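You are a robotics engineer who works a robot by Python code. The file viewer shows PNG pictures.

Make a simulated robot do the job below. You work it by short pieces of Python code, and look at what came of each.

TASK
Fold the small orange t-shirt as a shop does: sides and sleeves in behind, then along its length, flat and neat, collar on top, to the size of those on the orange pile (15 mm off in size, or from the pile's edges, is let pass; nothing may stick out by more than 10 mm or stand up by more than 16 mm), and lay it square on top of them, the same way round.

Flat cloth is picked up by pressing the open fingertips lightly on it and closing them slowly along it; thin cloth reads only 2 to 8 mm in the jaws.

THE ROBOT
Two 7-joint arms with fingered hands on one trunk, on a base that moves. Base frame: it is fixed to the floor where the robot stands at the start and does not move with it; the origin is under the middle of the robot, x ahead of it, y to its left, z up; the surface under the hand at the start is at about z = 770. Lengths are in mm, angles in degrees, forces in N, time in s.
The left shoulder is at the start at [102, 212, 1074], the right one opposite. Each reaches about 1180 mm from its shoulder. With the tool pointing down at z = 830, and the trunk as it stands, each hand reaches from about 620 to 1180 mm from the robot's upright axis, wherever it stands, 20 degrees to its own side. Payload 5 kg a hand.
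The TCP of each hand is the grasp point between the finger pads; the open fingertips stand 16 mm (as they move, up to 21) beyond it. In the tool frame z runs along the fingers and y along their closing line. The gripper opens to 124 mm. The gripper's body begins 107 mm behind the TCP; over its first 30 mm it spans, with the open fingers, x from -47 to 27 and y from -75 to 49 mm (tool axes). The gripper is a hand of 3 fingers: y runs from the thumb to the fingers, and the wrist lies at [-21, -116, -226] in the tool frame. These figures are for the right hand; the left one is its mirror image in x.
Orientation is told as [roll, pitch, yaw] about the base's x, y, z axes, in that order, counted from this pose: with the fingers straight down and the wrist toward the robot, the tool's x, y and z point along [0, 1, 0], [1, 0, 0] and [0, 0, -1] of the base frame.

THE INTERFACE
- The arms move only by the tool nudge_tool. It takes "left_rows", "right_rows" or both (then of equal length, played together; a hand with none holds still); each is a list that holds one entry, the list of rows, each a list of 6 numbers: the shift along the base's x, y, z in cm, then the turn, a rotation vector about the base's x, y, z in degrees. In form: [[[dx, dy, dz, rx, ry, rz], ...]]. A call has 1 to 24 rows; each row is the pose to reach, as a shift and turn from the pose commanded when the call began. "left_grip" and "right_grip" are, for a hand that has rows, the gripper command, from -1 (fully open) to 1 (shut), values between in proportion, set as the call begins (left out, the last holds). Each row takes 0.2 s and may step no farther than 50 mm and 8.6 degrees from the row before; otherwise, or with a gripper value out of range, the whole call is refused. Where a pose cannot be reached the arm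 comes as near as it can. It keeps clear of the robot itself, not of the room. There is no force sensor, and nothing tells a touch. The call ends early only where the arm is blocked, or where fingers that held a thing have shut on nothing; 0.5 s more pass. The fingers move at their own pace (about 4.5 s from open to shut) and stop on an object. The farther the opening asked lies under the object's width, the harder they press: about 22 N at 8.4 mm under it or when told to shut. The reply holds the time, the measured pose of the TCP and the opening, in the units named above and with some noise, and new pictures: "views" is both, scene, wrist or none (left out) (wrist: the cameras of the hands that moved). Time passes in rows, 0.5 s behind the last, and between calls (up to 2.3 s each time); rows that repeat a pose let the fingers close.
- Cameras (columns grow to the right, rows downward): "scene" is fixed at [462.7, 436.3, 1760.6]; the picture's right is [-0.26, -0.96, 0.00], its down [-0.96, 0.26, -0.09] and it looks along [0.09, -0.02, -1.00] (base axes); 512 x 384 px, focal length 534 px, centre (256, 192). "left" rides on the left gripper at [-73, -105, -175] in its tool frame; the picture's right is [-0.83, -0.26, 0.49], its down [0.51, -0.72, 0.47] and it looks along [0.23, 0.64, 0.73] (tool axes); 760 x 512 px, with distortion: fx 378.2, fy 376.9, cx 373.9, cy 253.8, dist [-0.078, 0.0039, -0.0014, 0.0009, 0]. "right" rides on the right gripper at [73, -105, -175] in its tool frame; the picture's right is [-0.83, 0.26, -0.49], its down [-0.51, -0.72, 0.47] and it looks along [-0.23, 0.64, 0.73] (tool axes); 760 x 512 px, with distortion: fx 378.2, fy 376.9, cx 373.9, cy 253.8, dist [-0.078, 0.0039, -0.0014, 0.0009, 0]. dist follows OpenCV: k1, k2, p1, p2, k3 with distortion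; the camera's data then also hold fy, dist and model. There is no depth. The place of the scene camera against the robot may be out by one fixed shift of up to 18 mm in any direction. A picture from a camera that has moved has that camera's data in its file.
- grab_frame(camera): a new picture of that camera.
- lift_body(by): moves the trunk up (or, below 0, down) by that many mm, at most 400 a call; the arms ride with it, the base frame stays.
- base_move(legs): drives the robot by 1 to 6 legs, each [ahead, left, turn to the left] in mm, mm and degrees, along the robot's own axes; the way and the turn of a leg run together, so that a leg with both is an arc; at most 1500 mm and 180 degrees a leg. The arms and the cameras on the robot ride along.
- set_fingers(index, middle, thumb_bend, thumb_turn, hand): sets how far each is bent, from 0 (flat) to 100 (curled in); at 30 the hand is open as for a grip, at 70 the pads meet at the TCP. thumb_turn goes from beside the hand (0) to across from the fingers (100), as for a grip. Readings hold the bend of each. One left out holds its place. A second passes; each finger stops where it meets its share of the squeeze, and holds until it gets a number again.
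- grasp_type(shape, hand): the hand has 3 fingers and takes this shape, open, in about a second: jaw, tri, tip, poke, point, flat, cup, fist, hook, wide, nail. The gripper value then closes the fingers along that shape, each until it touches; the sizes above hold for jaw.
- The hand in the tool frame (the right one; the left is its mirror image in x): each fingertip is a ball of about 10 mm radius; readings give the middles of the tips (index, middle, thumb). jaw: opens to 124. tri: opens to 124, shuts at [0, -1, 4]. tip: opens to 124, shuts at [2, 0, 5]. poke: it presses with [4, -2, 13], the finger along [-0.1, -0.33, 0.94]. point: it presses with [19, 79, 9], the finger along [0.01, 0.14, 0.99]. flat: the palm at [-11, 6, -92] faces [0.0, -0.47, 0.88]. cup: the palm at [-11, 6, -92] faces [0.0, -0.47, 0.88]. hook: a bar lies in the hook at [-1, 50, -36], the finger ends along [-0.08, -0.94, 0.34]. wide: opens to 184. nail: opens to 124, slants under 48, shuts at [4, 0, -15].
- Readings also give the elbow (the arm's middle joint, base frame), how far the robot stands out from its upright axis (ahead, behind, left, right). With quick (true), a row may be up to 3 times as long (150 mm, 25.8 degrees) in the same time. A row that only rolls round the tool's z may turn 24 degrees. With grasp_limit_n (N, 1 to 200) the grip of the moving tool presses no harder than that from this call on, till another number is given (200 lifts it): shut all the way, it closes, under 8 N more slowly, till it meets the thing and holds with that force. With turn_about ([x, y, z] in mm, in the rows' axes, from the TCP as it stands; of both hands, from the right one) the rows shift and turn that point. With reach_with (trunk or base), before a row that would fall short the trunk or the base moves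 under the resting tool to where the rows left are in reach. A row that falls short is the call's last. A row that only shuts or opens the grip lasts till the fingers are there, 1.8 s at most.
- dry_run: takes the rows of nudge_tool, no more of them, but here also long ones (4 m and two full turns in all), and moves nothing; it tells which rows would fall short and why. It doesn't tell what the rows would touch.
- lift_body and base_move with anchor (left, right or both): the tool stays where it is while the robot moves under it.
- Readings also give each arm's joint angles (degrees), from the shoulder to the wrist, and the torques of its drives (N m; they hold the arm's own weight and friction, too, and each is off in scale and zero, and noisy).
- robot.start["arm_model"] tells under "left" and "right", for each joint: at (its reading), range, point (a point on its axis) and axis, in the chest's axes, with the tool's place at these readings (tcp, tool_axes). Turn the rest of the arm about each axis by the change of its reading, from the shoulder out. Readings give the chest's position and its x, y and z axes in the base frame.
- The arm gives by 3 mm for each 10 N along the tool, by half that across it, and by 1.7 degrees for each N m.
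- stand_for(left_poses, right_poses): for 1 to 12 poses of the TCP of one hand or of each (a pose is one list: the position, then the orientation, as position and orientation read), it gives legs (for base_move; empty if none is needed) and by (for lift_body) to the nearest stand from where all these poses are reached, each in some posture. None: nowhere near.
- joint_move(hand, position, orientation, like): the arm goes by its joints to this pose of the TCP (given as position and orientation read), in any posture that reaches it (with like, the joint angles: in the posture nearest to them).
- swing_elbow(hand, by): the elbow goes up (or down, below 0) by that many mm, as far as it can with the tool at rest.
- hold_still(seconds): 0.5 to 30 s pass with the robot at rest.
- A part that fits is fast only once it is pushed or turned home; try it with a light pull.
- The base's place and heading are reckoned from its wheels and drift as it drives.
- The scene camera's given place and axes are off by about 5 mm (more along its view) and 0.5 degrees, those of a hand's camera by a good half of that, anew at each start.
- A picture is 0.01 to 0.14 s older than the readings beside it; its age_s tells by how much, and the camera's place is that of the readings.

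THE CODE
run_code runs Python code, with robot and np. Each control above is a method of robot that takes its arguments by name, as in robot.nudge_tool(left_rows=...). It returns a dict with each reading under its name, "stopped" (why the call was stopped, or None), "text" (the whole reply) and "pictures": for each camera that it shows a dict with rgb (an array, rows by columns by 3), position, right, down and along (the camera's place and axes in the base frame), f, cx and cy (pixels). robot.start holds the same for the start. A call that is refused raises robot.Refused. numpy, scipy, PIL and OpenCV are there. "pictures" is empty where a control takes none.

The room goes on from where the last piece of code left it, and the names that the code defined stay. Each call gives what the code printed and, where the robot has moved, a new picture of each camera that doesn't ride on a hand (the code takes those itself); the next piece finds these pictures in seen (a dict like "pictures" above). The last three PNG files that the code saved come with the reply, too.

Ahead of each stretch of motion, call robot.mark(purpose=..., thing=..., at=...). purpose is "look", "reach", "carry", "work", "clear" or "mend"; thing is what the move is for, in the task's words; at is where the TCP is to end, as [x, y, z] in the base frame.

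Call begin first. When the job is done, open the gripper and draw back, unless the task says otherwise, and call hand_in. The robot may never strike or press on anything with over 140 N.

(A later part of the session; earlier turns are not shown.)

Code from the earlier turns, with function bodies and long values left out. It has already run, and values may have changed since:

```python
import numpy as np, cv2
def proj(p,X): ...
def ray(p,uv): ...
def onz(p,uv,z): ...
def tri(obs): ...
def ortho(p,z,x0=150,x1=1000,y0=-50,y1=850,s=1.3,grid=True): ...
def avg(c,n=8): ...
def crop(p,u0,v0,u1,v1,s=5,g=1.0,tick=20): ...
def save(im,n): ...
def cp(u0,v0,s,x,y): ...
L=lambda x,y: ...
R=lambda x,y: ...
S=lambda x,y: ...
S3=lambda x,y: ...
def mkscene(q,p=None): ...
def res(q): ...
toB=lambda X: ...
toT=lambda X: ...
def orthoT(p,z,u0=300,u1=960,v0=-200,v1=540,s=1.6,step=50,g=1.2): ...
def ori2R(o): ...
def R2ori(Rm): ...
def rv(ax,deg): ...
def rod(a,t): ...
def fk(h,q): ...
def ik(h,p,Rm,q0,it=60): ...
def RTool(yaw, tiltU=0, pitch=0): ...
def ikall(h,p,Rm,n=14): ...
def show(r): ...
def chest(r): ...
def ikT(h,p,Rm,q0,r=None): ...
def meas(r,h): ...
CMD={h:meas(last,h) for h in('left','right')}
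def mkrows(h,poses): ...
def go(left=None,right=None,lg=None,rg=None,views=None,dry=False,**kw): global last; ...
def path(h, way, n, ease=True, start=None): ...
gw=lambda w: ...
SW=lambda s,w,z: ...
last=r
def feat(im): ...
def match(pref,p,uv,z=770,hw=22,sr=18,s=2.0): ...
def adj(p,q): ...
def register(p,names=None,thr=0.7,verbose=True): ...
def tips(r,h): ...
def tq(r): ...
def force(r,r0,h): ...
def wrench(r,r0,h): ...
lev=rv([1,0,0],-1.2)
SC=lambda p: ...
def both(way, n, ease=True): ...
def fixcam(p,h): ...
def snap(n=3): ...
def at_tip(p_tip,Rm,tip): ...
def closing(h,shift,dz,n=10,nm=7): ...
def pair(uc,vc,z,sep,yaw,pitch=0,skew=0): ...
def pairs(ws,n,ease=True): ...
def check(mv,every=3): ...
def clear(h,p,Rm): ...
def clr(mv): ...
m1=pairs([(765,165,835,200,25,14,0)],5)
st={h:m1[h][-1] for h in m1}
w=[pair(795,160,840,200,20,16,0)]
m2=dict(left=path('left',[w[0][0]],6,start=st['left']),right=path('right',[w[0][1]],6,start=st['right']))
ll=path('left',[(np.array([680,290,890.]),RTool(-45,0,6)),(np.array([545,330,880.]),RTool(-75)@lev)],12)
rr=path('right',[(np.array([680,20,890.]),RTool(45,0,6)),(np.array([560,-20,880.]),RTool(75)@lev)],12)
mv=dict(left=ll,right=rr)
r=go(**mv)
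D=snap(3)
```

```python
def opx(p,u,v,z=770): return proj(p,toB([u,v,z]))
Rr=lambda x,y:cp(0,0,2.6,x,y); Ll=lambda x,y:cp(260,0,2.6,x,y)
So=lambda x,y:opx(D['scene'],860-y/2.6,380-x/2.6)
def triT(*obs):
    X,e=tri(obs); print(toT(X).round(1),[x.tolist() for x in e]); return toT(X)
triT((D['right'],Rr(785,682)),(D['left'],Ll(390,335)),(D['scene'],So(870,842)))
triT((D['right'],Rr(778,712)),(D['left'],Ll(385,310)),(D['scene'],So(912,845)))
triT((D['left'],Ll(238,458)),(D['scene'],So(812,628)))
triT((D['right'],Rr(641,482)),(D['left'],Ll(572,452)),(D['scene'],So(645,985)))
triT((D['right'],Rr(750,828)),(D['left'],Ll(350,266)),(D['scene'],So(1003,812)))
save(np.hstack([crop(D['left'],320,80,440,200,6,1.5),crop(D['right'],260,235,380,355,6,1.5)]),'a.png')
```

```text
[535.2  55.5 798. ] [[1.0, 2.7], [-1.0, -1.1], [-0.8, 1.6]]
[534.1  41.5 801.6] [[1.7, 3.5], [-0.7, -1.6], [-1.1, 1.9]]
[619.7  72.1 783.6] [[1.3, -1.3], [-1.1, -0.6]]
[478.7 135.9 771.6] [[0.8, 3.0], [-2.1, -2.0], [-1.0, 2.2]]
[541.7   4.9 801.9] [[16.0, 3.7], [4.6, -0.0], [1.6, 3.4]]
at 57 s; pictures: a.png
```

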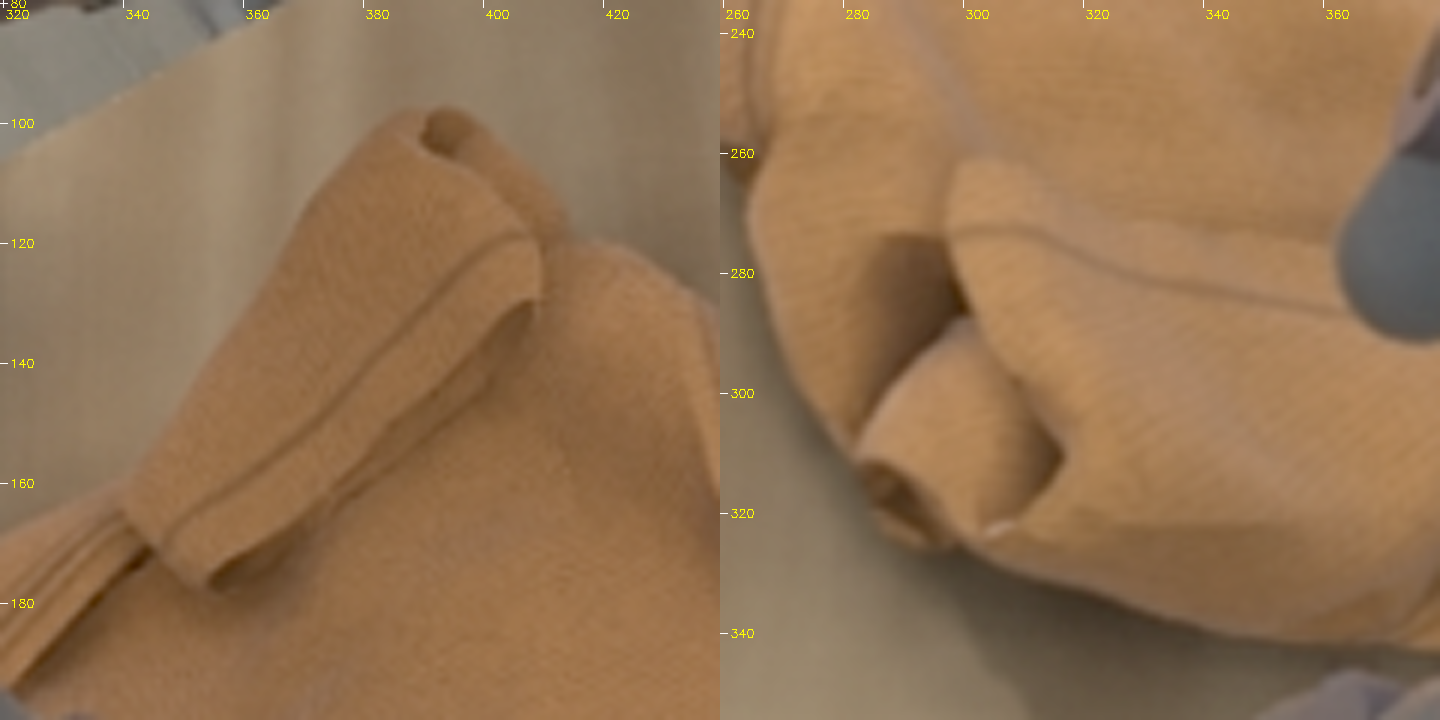

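```python
print(toT(onz(D['right'],Rr(785,682),798)),toT(onz(D['right'],Rr(940,712),791)))
RRs=RTool(97,-14)
fing=np.array([-3.5,30,5.]); 
pr=at_tip([555,76,791],RRs,fing); print(pr,(RRs@np.array(last['right_fingertips']).T).T+pr)
rr=path('right',[(pr+[0,2,35],RRs),(pr,RRs)],9)
mv=dict(right=rr); clr(mv); check(mv); t=go(**mv,dry=True); print(t[:50])
assert t.startswith('every')
robot.mark(purpose='mend',thing='small orange t-shirt, right cuff',at=list(toB(pr)))
r=go(**mv); print('lag',(meas(r,'right')[0]-CMD['right'][0]).round(1))
D=snap(2)
save(np.hstack([crop(D['left'],310,50,460,200,5,1.5),crop(D['right'],270,250,420,400,5,1.5)]),'a.png')
```

```text
[534.1  57.7 798. ] [592.7  69.8 791. ]
[555.2  47.9 803.2] [[543.5  75.1 791.4]
 [567.   77.3 790.5]
 [559.2  17.2 806.7]]
right {'shelf': 256, 'wall': 283, 'table': 81}
right 0/32 0/37 0/43 0/44 [ 91.  42. -75. 100.  83. -70. -31.] [ 394. -403. 1064.]
every row is in reach
right fingertips at the last
left T [544.5 330.4 880.5] ori [0.1, -1.2, -60.4] w 40.0 q [ 88.  50. -62.  95. 100. -70. -52.] elb [ 126.  624. 1075.]
right T [554.2  48.4 803.9] ori [1.5, 13.5, 111.4] w 38.5 q [ 87.  41. -70. 101.  81. -73. -31.] elb [ 386. -402. 1043.]
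t 59.3 stopped None
lag [-1.   0.5  0.7]
at 59 s; pictures: scene, a.png
```

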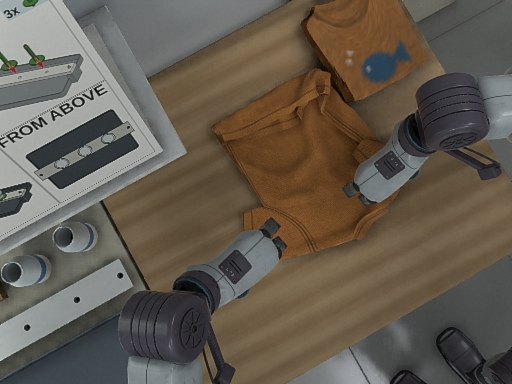

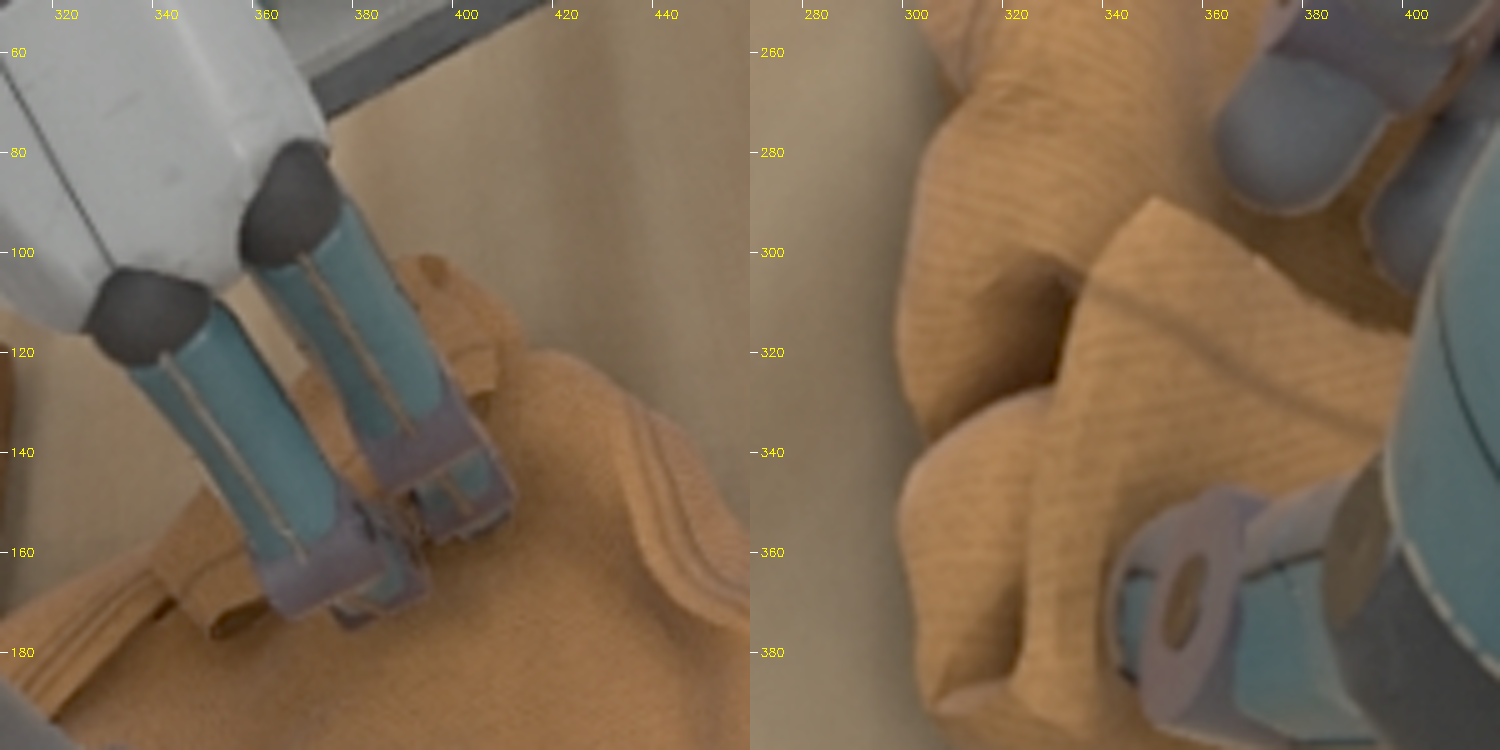

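```python
p0,Rm=CMD['right']
rr=[(p0+np.array([1,-7,-4])*min(1,(i+1)/5),Rm) for i in range(8)]
rr+=path('right',[(p0+[2,-18,22],Rm),(p0+[4,-45,50],Rm)],5,start=rr[-1])
robot.mark(purpose='mend',thing='small orange t-shirt, unfold the right sleeve',at=list(toB(rr[-1][0])))
r=go(right=rr,rg=1); tq(r)
D=snap(2)
save(np.hstack([crop(D['left'],290,0,490,220,4,1.5),crop(D['right'],230,230,430,450,4,1.5)]),'a.png')
```

```text
left T [544.5 330.4 880.3] ori [0.1, -1.2, -60.4] w 40.0 q [ 88.  50. -63.  95. 101. -69. -52.] elb [ 127.  625. 1079.]
right T [557.4   2.5 854.6] ori [1.6, 13.7, 111.4] w 0.0 q [ 90.  46. -68. 104.  85. -76. -32.] elb [ 376. -438. 1073.]
t 62.4 stopped None
  left [38.33, 9.67, 15.27, 4.61, 0.75, -0.18, 0.12] [57.0, 57.0, 57.0, 100.0] [[-8.8, 30.1, 5.0], [16.3, 30.1, 4.8], [0.3, -31.0, 3.5]]
  right [40.01, 4.82, 17.55, 7.08, 0.34, 0.48, 0.18] [69.0, 71.0, 70.0, 100.0] [[8.0, 3.7, 5.1], [-15.3, 5.7, 5.1], [-0.7, -14.8, 5.1]]
at 63 s; pictures: scene, a.png
```

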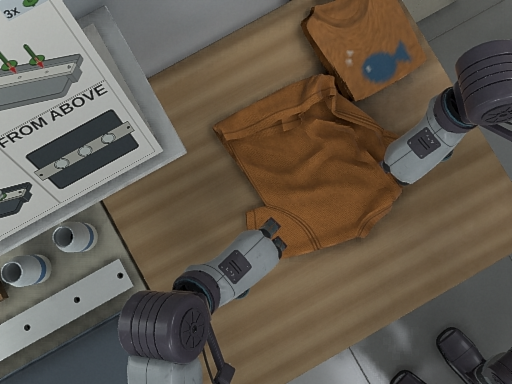

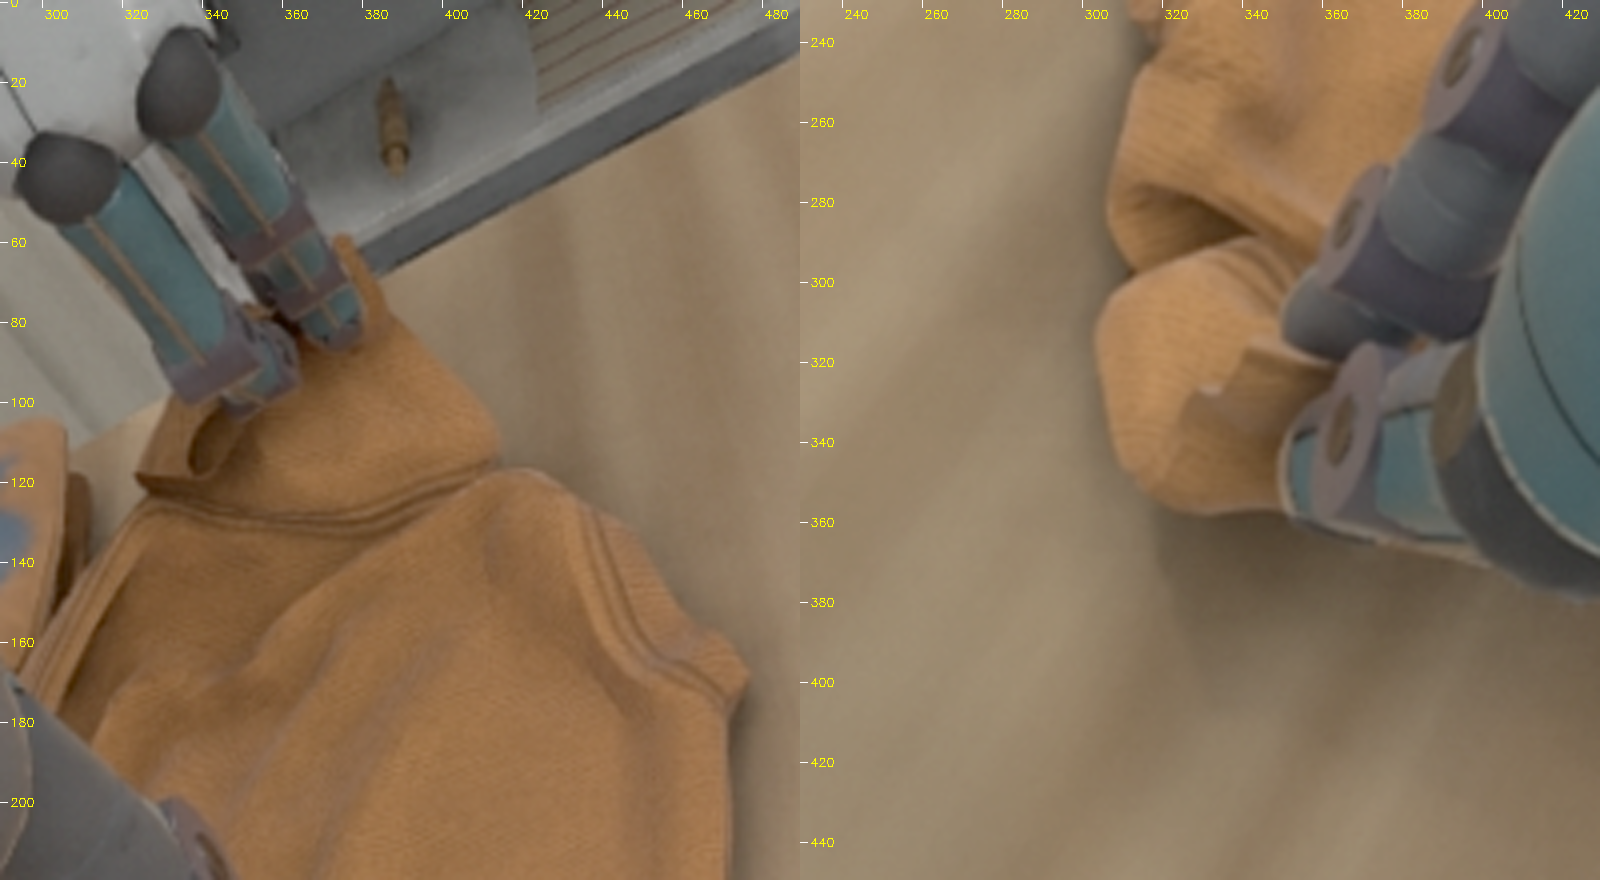

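```python
RLn=RTool(-80)@lev
pl=np.array([514,168,784.])
mv=dict(left=path('left',[(pl+[4,30,40],RLn),(pl,RLn)],10),right=path('right',[(np.array([560,-45,865.]),RTool(97,0)),(np.array([565,-90,855.]),RTool(100,12))],10))
def safe(mv,m=10):
    clr(mv); check(mv,4); t=go(**mv,dry=True)
    assert t.startswith('every'),t
    assert all(min(clear(h,p,Rm).values())>m for h in mv for p,Rm in mv[h])
def lag(r=None):
    for h in('left','right'): print(' lag',h,(meas(r or last,h)[0]-CMD[h][0]).round(1))
safe(mv)
robot.mark(purpose='mend',thing='small orange t-shirt, hold the collar and unfold the right sleeve',at=list(toB(pl)))
r=go(**mv); lag()
D=snap(1)
save(orthoT(D['scene'],770,420,860,-160,380,s=2.0),'a.png')
save(np.hstack([D[c]['rgb'] for c in('left','right')]),'b.png')
```

```text
left {'shelf': 115, 'wall': 341, 'table': 53}
right {'shelf': 296, 'wall': 267, 'table': 115}
left 0/44 0/44 0/44 0/44 [ 80.  39. -65. 100.  86. -64. -44.] [163. 560. 996.]
right 0/40 0/38 0/41 0/42 [ 63.  55. -38. 102. 104. -70. -62.] [ 263. -521. 1007.]
left T [513.9 168.1 786.3] ori [0.0, -0.7, -65.4] w 40.8 q [ 83.  40. -70. 100.  88. -62. -43.] elb [ 171.  567. 1017.]
right T [563.6 -90.2 856.6] ori [-2.5, -12.0, 114.7] w 0.0 q [ 74.  61. -55. 102. 112. -61. -65.] elb [ 277. -544. 1069.]
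t 66.0 stopped None
 lag left [-0.1  0.1  2.3]
 lag right [-1.4 -0.2  1.6]
at 66 s; pictures: scene, a.png, b.png
```

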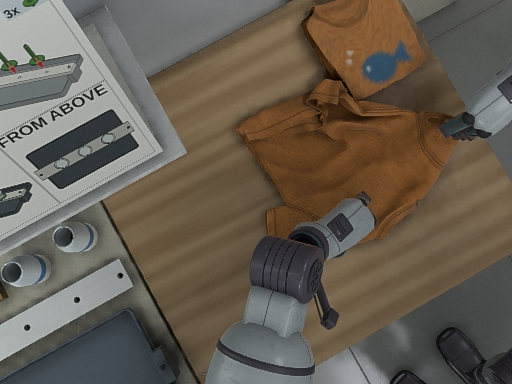

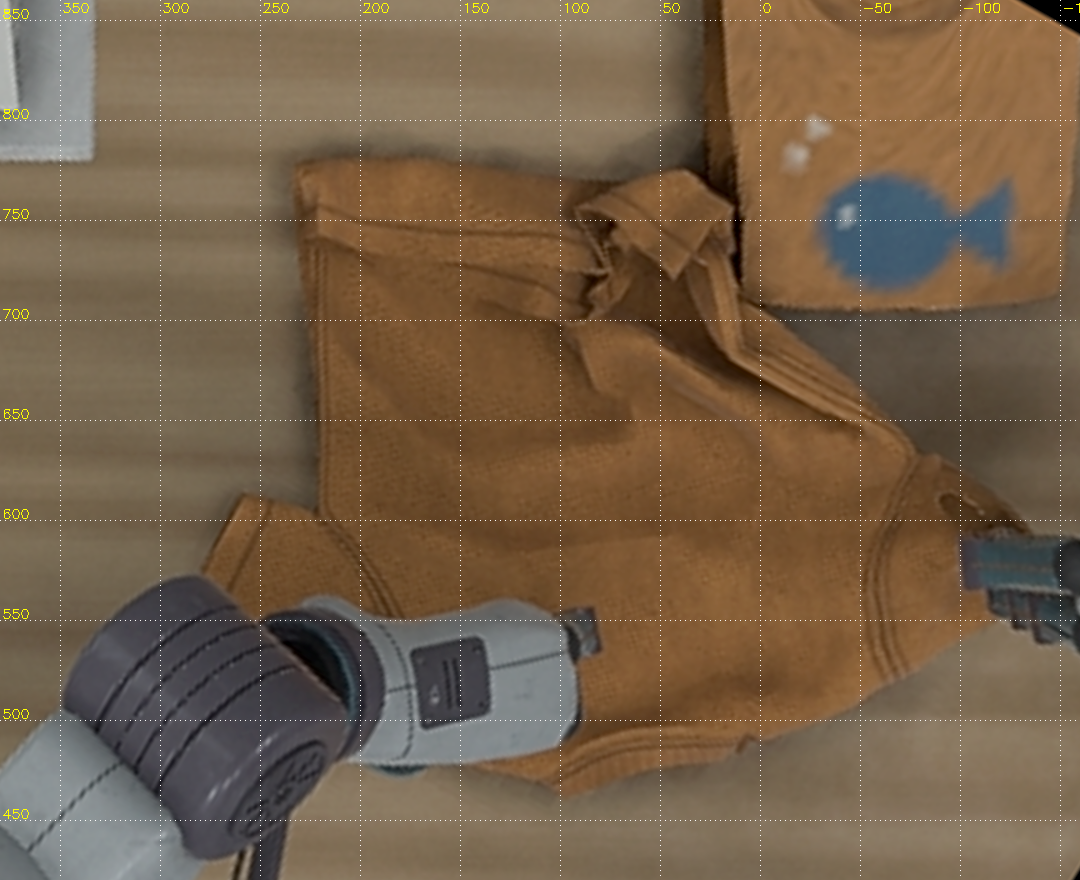

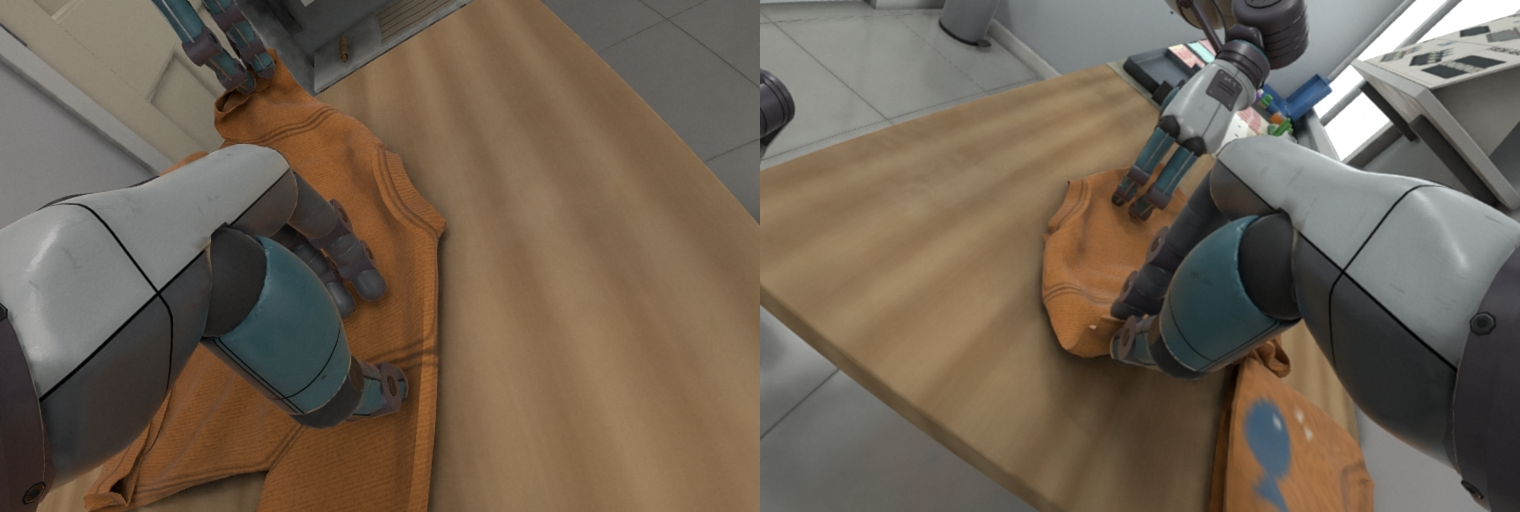

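```python
mv=dict(left=path('left',[(np.array([490,255,783.]),RTool(-86)@lev),(np.array([418,322,783.]),RTool(-92)@lev)],15),
        right=path('right',[(np.array([535,-45,845.]),RTool(100,16)),(np.array([455,0,800.]),RTool(100,24))],15))
safe(mv)
robot.mark(purpose='mend',thing='small orange t-shirt, spread it and slide it clear of the pile',at=list(toB(mv['left'][-1][0])))
r=go(**mv); lag()
D=snap(2)
save(orthoT(D['scene'],770,310,820,-80,480,s=2.0),'a.png')
save(np.hstack([D[c]['rgb'] for c in('left','right')]),'b.png')
```

```text
left {'shelf': 137, 'wall': 359, 'table': 52}
right {'shelf': 384, 'wall': 270, 'table': 48}
left 0/44 0/45 0/44 0/41 0/39 [ 74.  56. -60. 105. 100. -71. -68.] [  49.  641. 1035.]
right 0/42 0/39 0/35 0/32 0/31 [ 41.  46. -25. 113.  97. -63. -63.] [ 175. -493.  904.]
left T [418.5 320.8 786.9] ori [0.0, -0.9, -77.5] w 40.6 q [ 78.  57. -66. 105. 102. -68. -68.] elb [  56.  648. 1055.]
right T [454.4  -0.6 801.3] ori [-4.4, -23.6, 115.0] w 0.0 q [ 62.  61. -56. 114. 113. -43. -69.] elb [ 239. -549. 1024.]
t 70.5 stopped None
 lag left [ 0.5 -1.2  3.9]
 lag right [-0.6 -0.6  1.3]
at 71 s; pictures: scene, a.png, b.png
```

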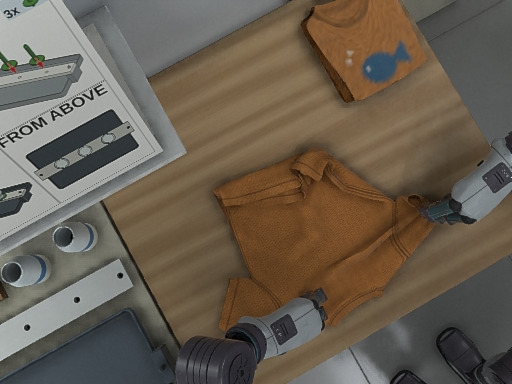

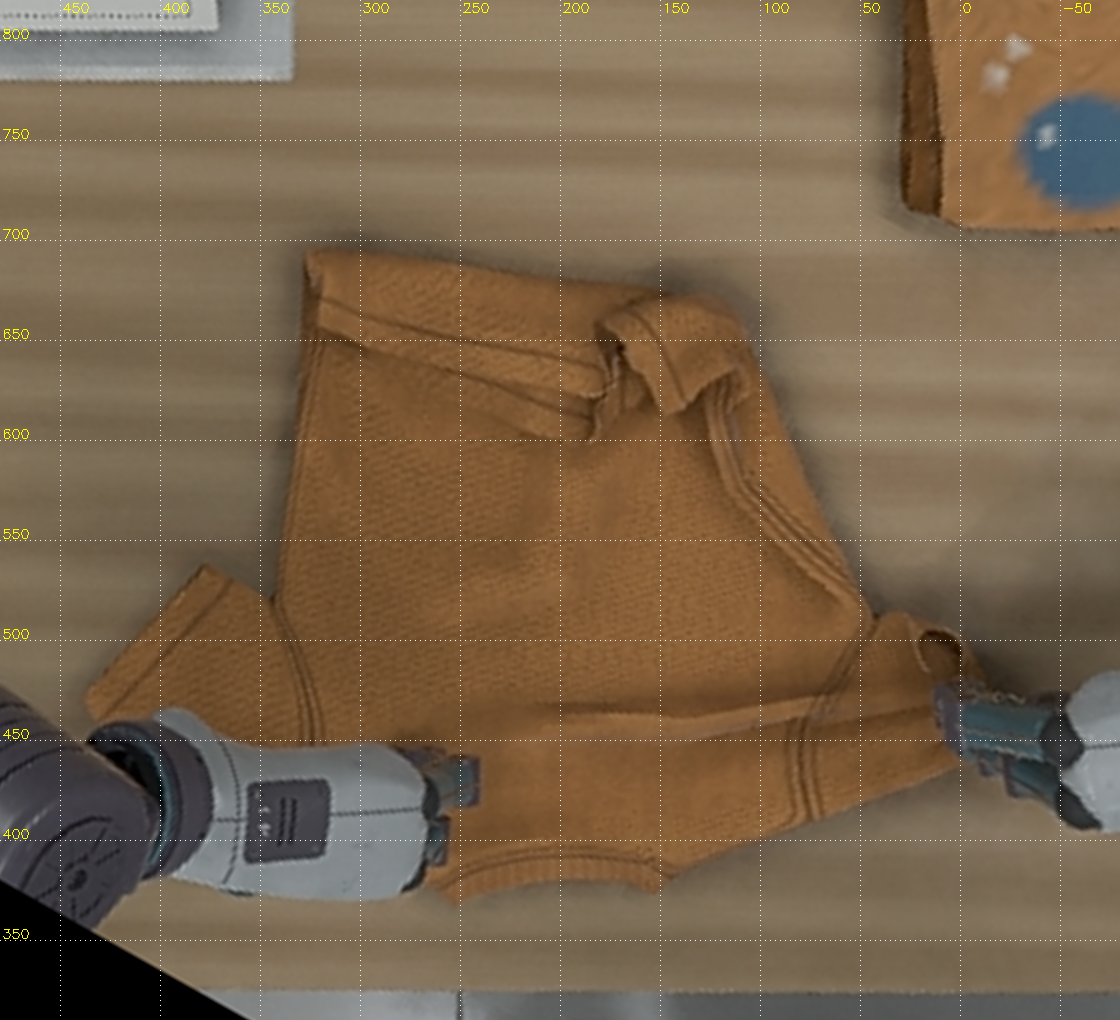

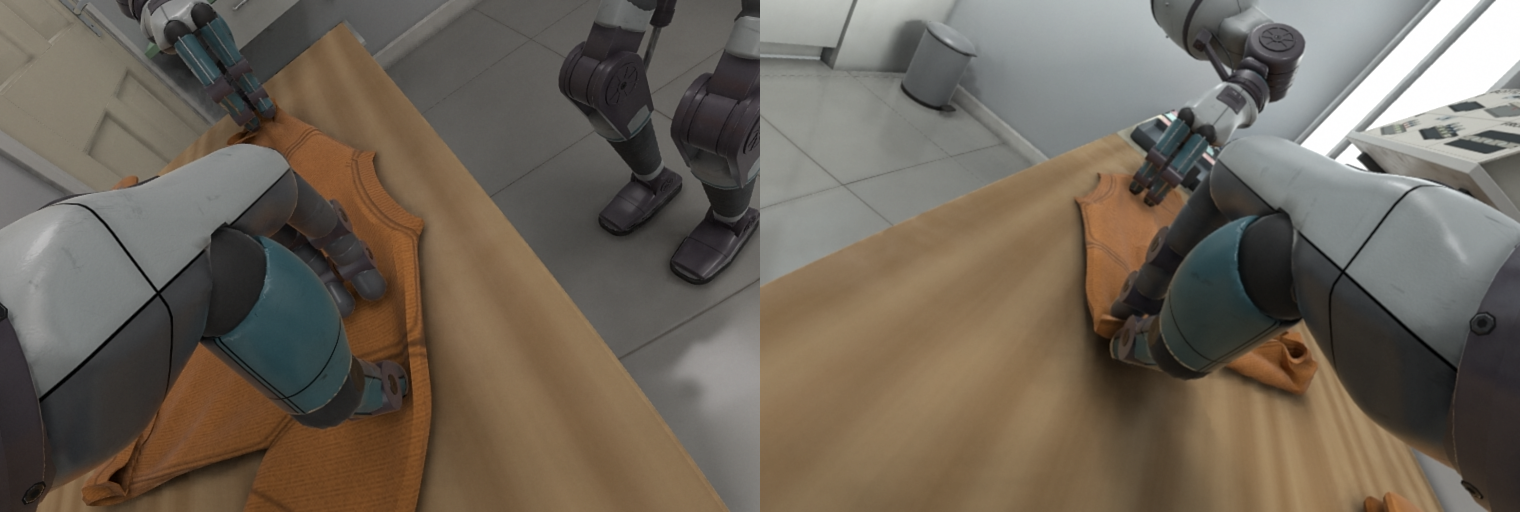

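```python
mv=dict(left=path('left',[(np.array([424,316,822.]),RTool(-88)),(np.array([500,250,870.]),RTool(-60)),(np.array([590,175,875.]),RTool(-35))],12))
safe(mv)
robot.mark(purpose='reach',thing='small orange t-shirt, right hem corner',at=list(toB(mv['left'][-1][0])))
r=go(**mv)
D=snap(3)
save(orthoT(D['scene'],770,520,740,40,260,s=5.0,step=20),'a.png')
save(crop(D['left'],280,180,580,480,4,1.5),'b.png'); save(crop(D['right'],480,250,700,450,5,1.5),'c.png')
```

```text
left {'shelf': 147, 'wall': 286, 'table': 69}
left 0/38 0/33 0/35 0/38 [ 89.  39. -69. 106.  60. -62.  16.] [ 194.  568. 1051.]
left T [590.  174.7 875.1] ori [-0.1, 0.0, -20.2] w 40.3 q [ 88.  39. -67. 106.  60. -63.  16.] elb [ 193.  567. 1046.]
right T [454.6   0.1 801. ] ori [-4.7, -24.0, 115.1] w 0.0 q [ 62.  61. -56. 114. 113. -43. -70.] elb [ 238. -550. 1024.]
t 73.5 stopped None
at 73 s; pictures: scene, a.png, b.png, c.png
```

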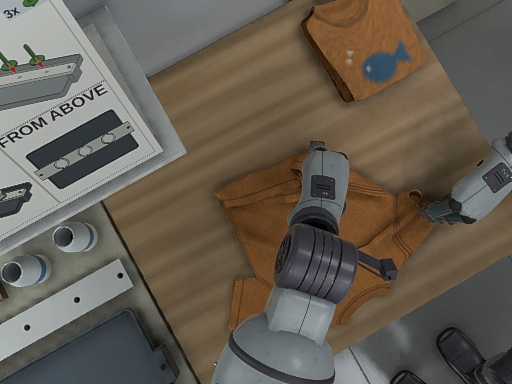

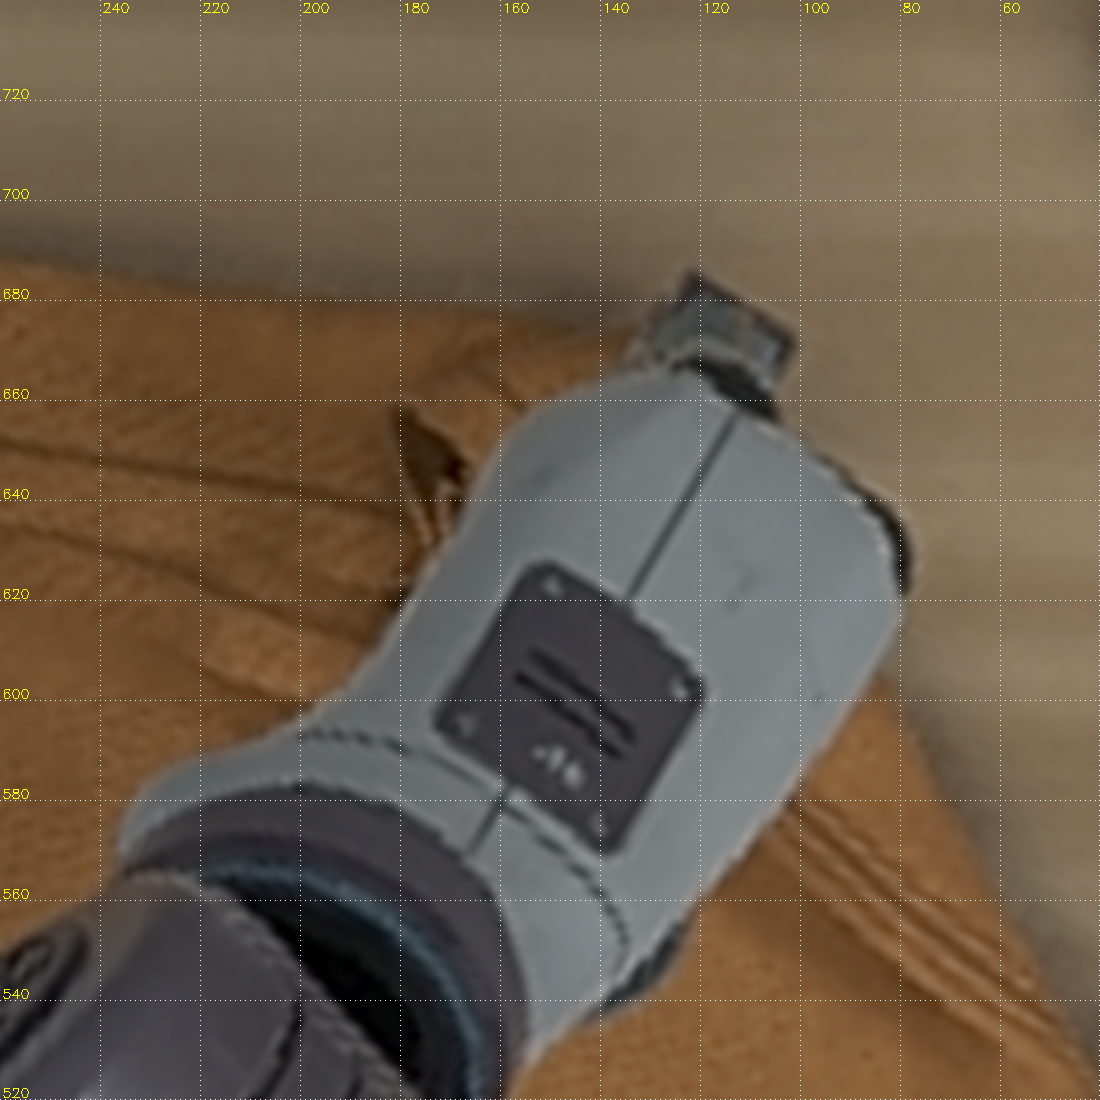

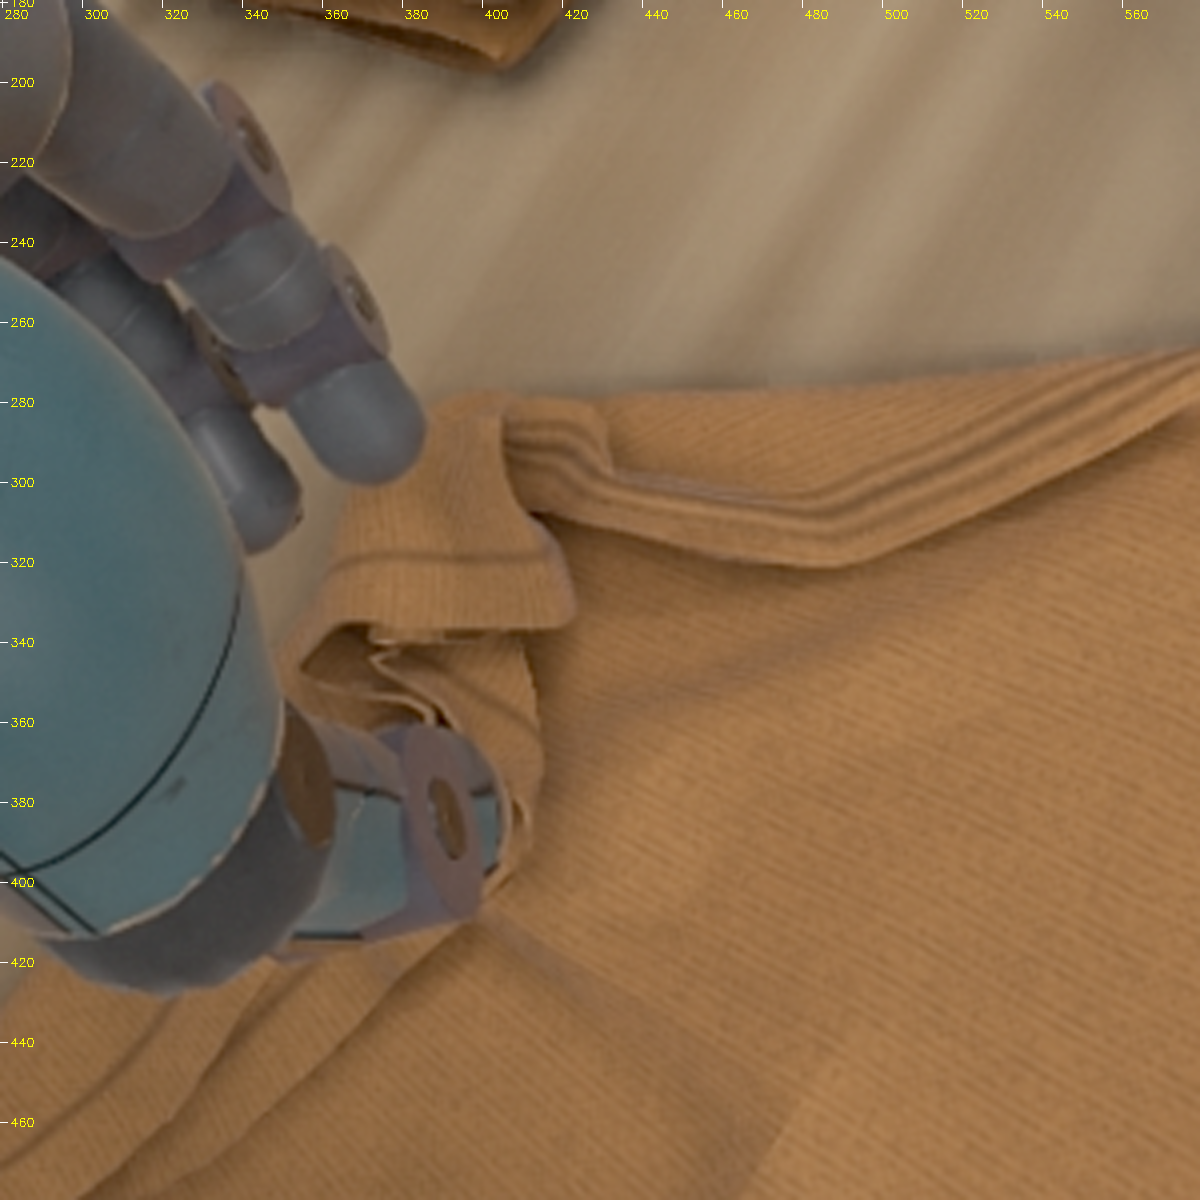

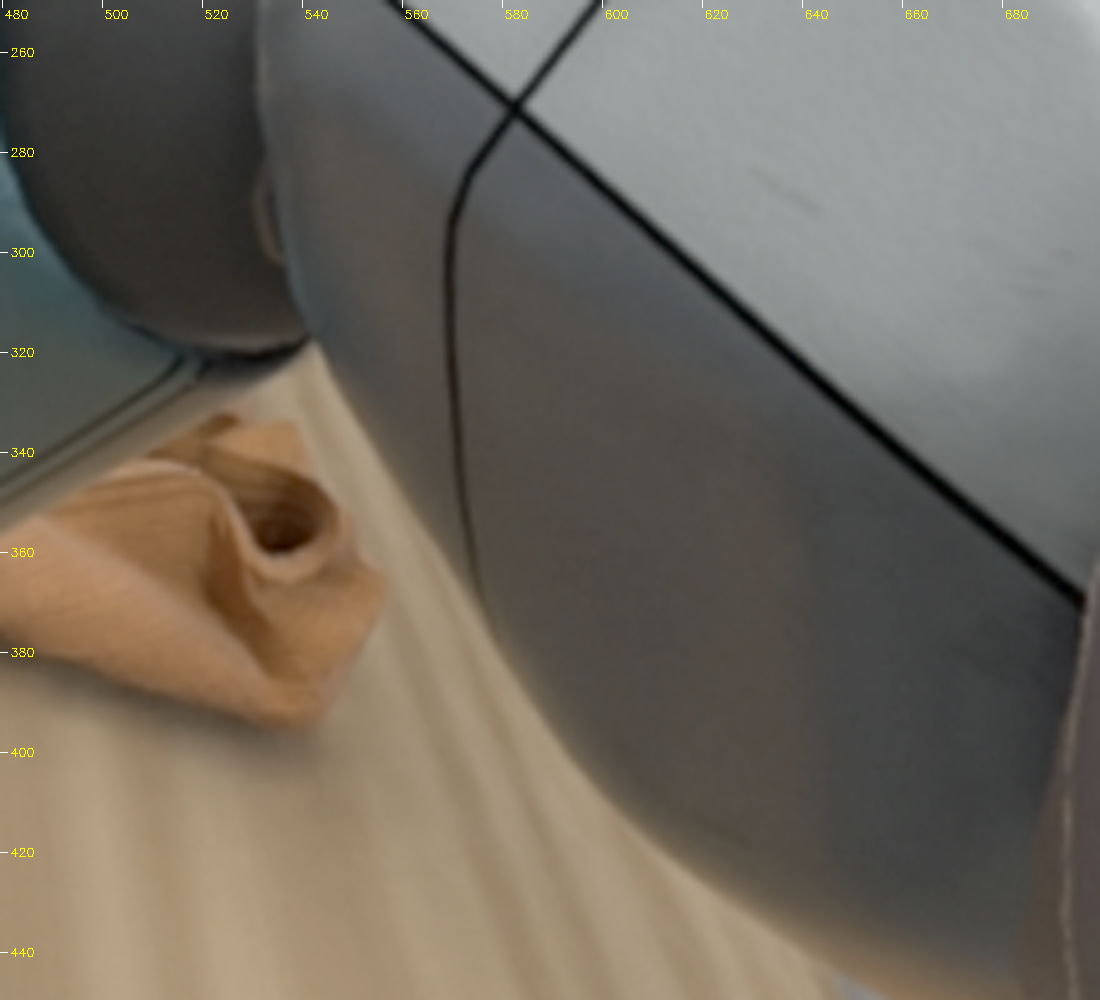

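```python
Ll=lambda x,y:cp(280,180,4,x,y)
a=triT((D['left'],Ll(570,625)),(D['scene'],opx(D['scene'],612,146)))
b=triT((D['left'],Ll(300,665)),(D['scene'],opx(D['scene'],657,182)))
c=triT((D['left'],Ll(500,412)),(D['scene'],opx(D['scene'],637,111)))
d=triT((D['left'],Ll(835,565)),(D['scene'],opx(D['scene'],575,117)))
for z in(795,805,815): print(z,toT(onz(D['left'],Ll(570,625),z)).round(),toT(onz(D['left'],Ll(450,625),z)).round(),toT(onz(D['left'],Ll(365,622),z)).round())
for X in (a,b,c): print(proj(D['right'],toB(X)))
```

```text
[610.8 151.7 784.6] [[1.3, -4.1], [-1.4, 1.2]]
[654.  187.8 794.7] [[0.9, -3.4], [-1.1, 1.1]]
[634.2 123.  809. ] [[2.3, -4.9], [-2.1, 1.2]]
[575.  118.  770.6] [[0.5, -1.0], [-0.4, 0.2]]
795 [604. 156. 795.] [627. 167. 795.] [645. 176. 795.]
805 [598. 157. 805.] [620. 168. 805.] [637. 176. 805.]
815 [593. 157. 815.] [614. 168. 815.] [630. 176. 815.]
[509.3 341. ]
[538.3 339.1]
[551.6 357.7]
at 73 s; pictures: none, as the robot has not moved
```

```python
RLs=RTool(-8,0,24)
pl=at_tip([586,155,788.5],RLs,[0,-31,3.4]); print(pl,(RLs@np.array(last['left_fingertips']).T).T+pl)
mv=dict(left=path('left',[(pl+[-3,2,30],RLs),(pl,RLs)],8)); safe(mv)
robot.mark(purpose='reach',thing='small orange t-shirt, right hem corner',at=list(toB(pl)))
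r=go(**mv); lag()
D=snap(2)
save(np.hstack([crop(D['left'],320,260,500,440,5,1.5),crop(D['right'],420,250,600,430,5,1.5)]),'a.png')
```

```text
[612.7 150.7 804.1] [[639.9 137.5 811.4]
 [643.9 162.6 812.8]
 [586.8 154.1 789.5]]
left {'shelf': 154, 'wall': 279, 'table': 52}
left 0/36 0/30 0/32 [ 62.  31. -55. 112.   3. -59.  46.] [110. 495. 886.]
left T [612.6 150.7 803.9] ori [3.5, -23.6, 5.8] w 40.3 q [ 69.  35. -64. 112.   3. -59.  55.] elb [134. 524. 927.]
right T [454.9   0.  801.2] ori [-4.7, -24.0, 115.1] w 0.0 q [ 62.  61. -56. 114. 113. -43. -70.] elb [ 238. -550. 1024.]
t 75.4 stopped None
 lag left [-0.   0.  -0.2]
 lag right [-0.1  0.   1.2]
at 75 s; pictures: scene, a.png
```

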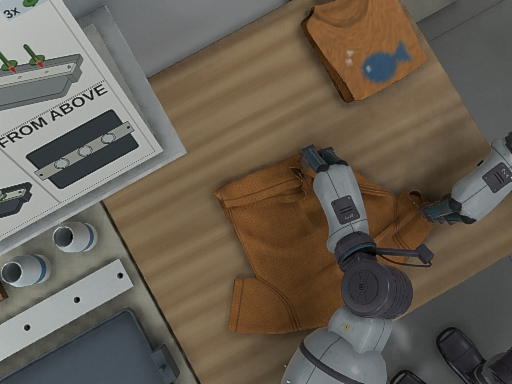

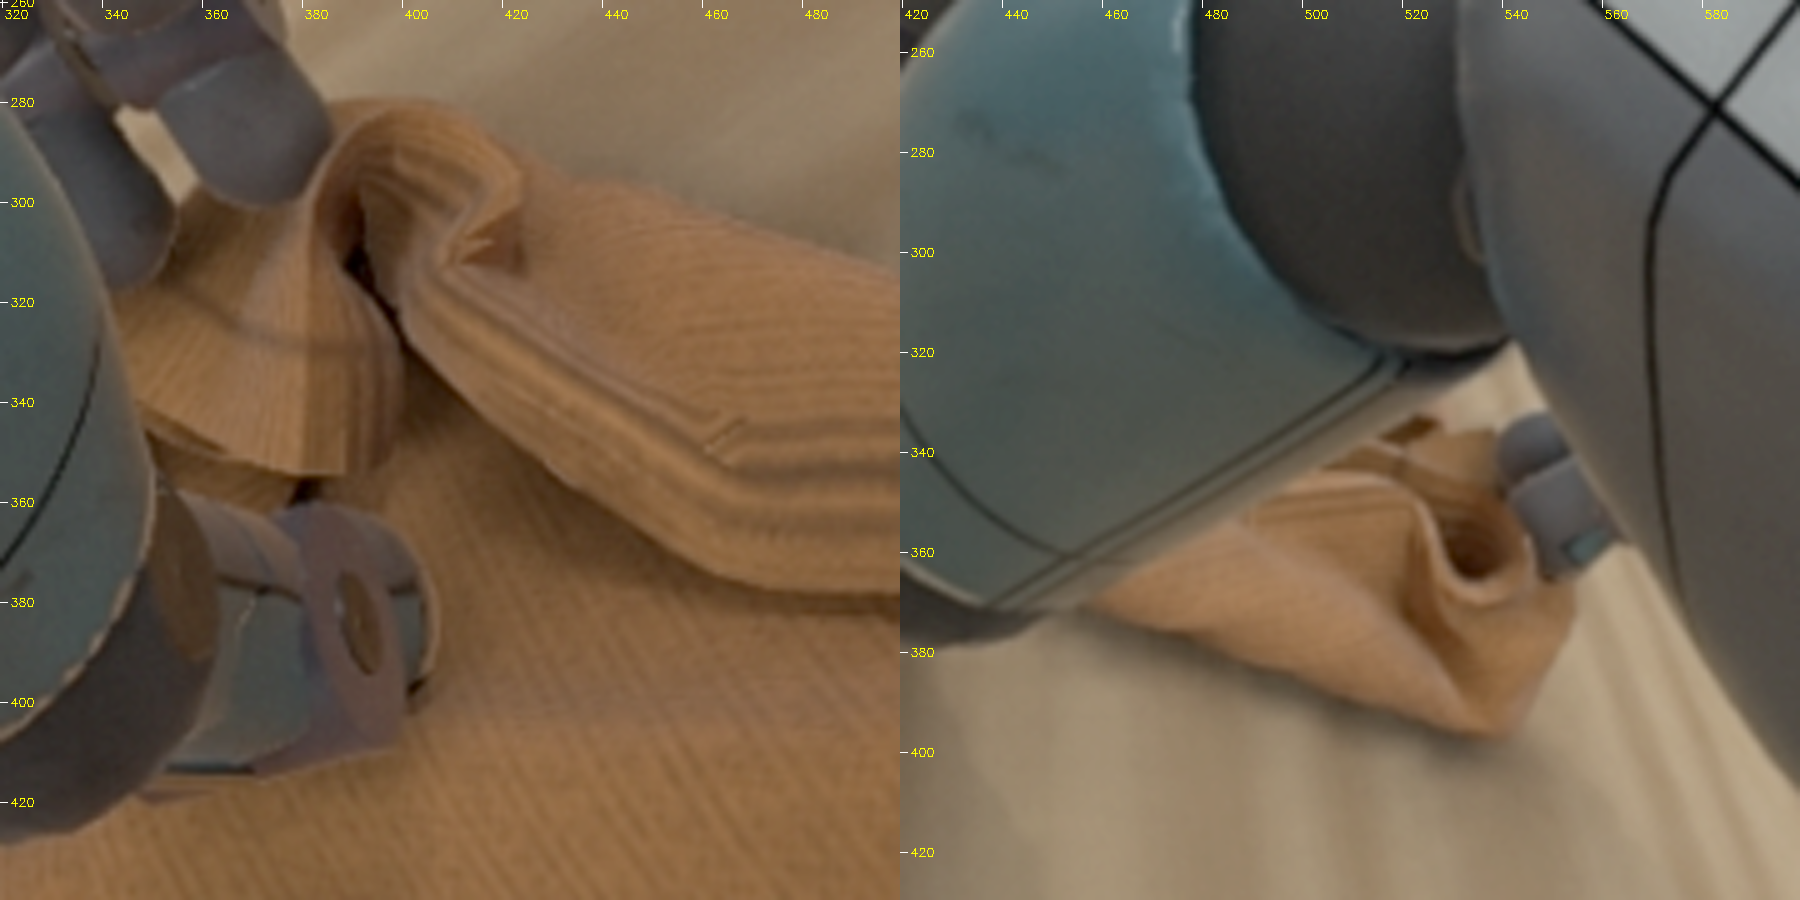

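```python
p0,Rm=CMD['left']
ll=[(p0+np.array([8,-1,-6])*min(1,(i+1)/5),Rm) for i in range(8)]
ll+=path('left',[(p0+[22,-6,18],Rm),(p0+[60,-25,45],Rm)],5,start=ll[-1])
robot.mark(purpose='mend',thing='small orange t-shirt, unfold the right hem corner',at=list(toB(ll[-1][0])))
r=go(left=ll,lg=1); tq(r)
D=snap(2)
save(crop(D['left'],260,230,620,512,3.5,1.5),'a.png'); save(crop(D['right'],420,250,700,480,4,1.5),'b.png')
```

```text
left T [672.1 125.6 849. ] ori [3.5, -23.6, 5.8] w 0.0 q [ 75.  29. -64. 106.   8. -61.  52.] elb [189. 492. 944.]
right T [454.8  -0.1 801.2] ori [-4.7, -24.0, 115.1] w 0.0 q [ 62.  61. -56. 114. 113. -43. -70.] elb [ 238. -550. 1024.]
t 78.5 stopped None
  left [37.07, 2.1, 13.25, 8.71, -1.51, 0.35, 0.16] [70.0, 71.0, 70.0, 100.0] [[-9.3, 5.4, 4.8], [13.8, 2.8, 4.6], [0.6, -10.5, 4.5]]
  right [25.26, 14.08, 16.6, 9.99, 0.57, 0.67, 0.34] [69.0, 71.0, 70.0, 100.0] [[8.0, 3.4, 5.3], [-14.6, 4.1, 5.4], [-0.7, -13.6, 4.6]]
at 79 s; pictures: scene, a.png, b.png
```

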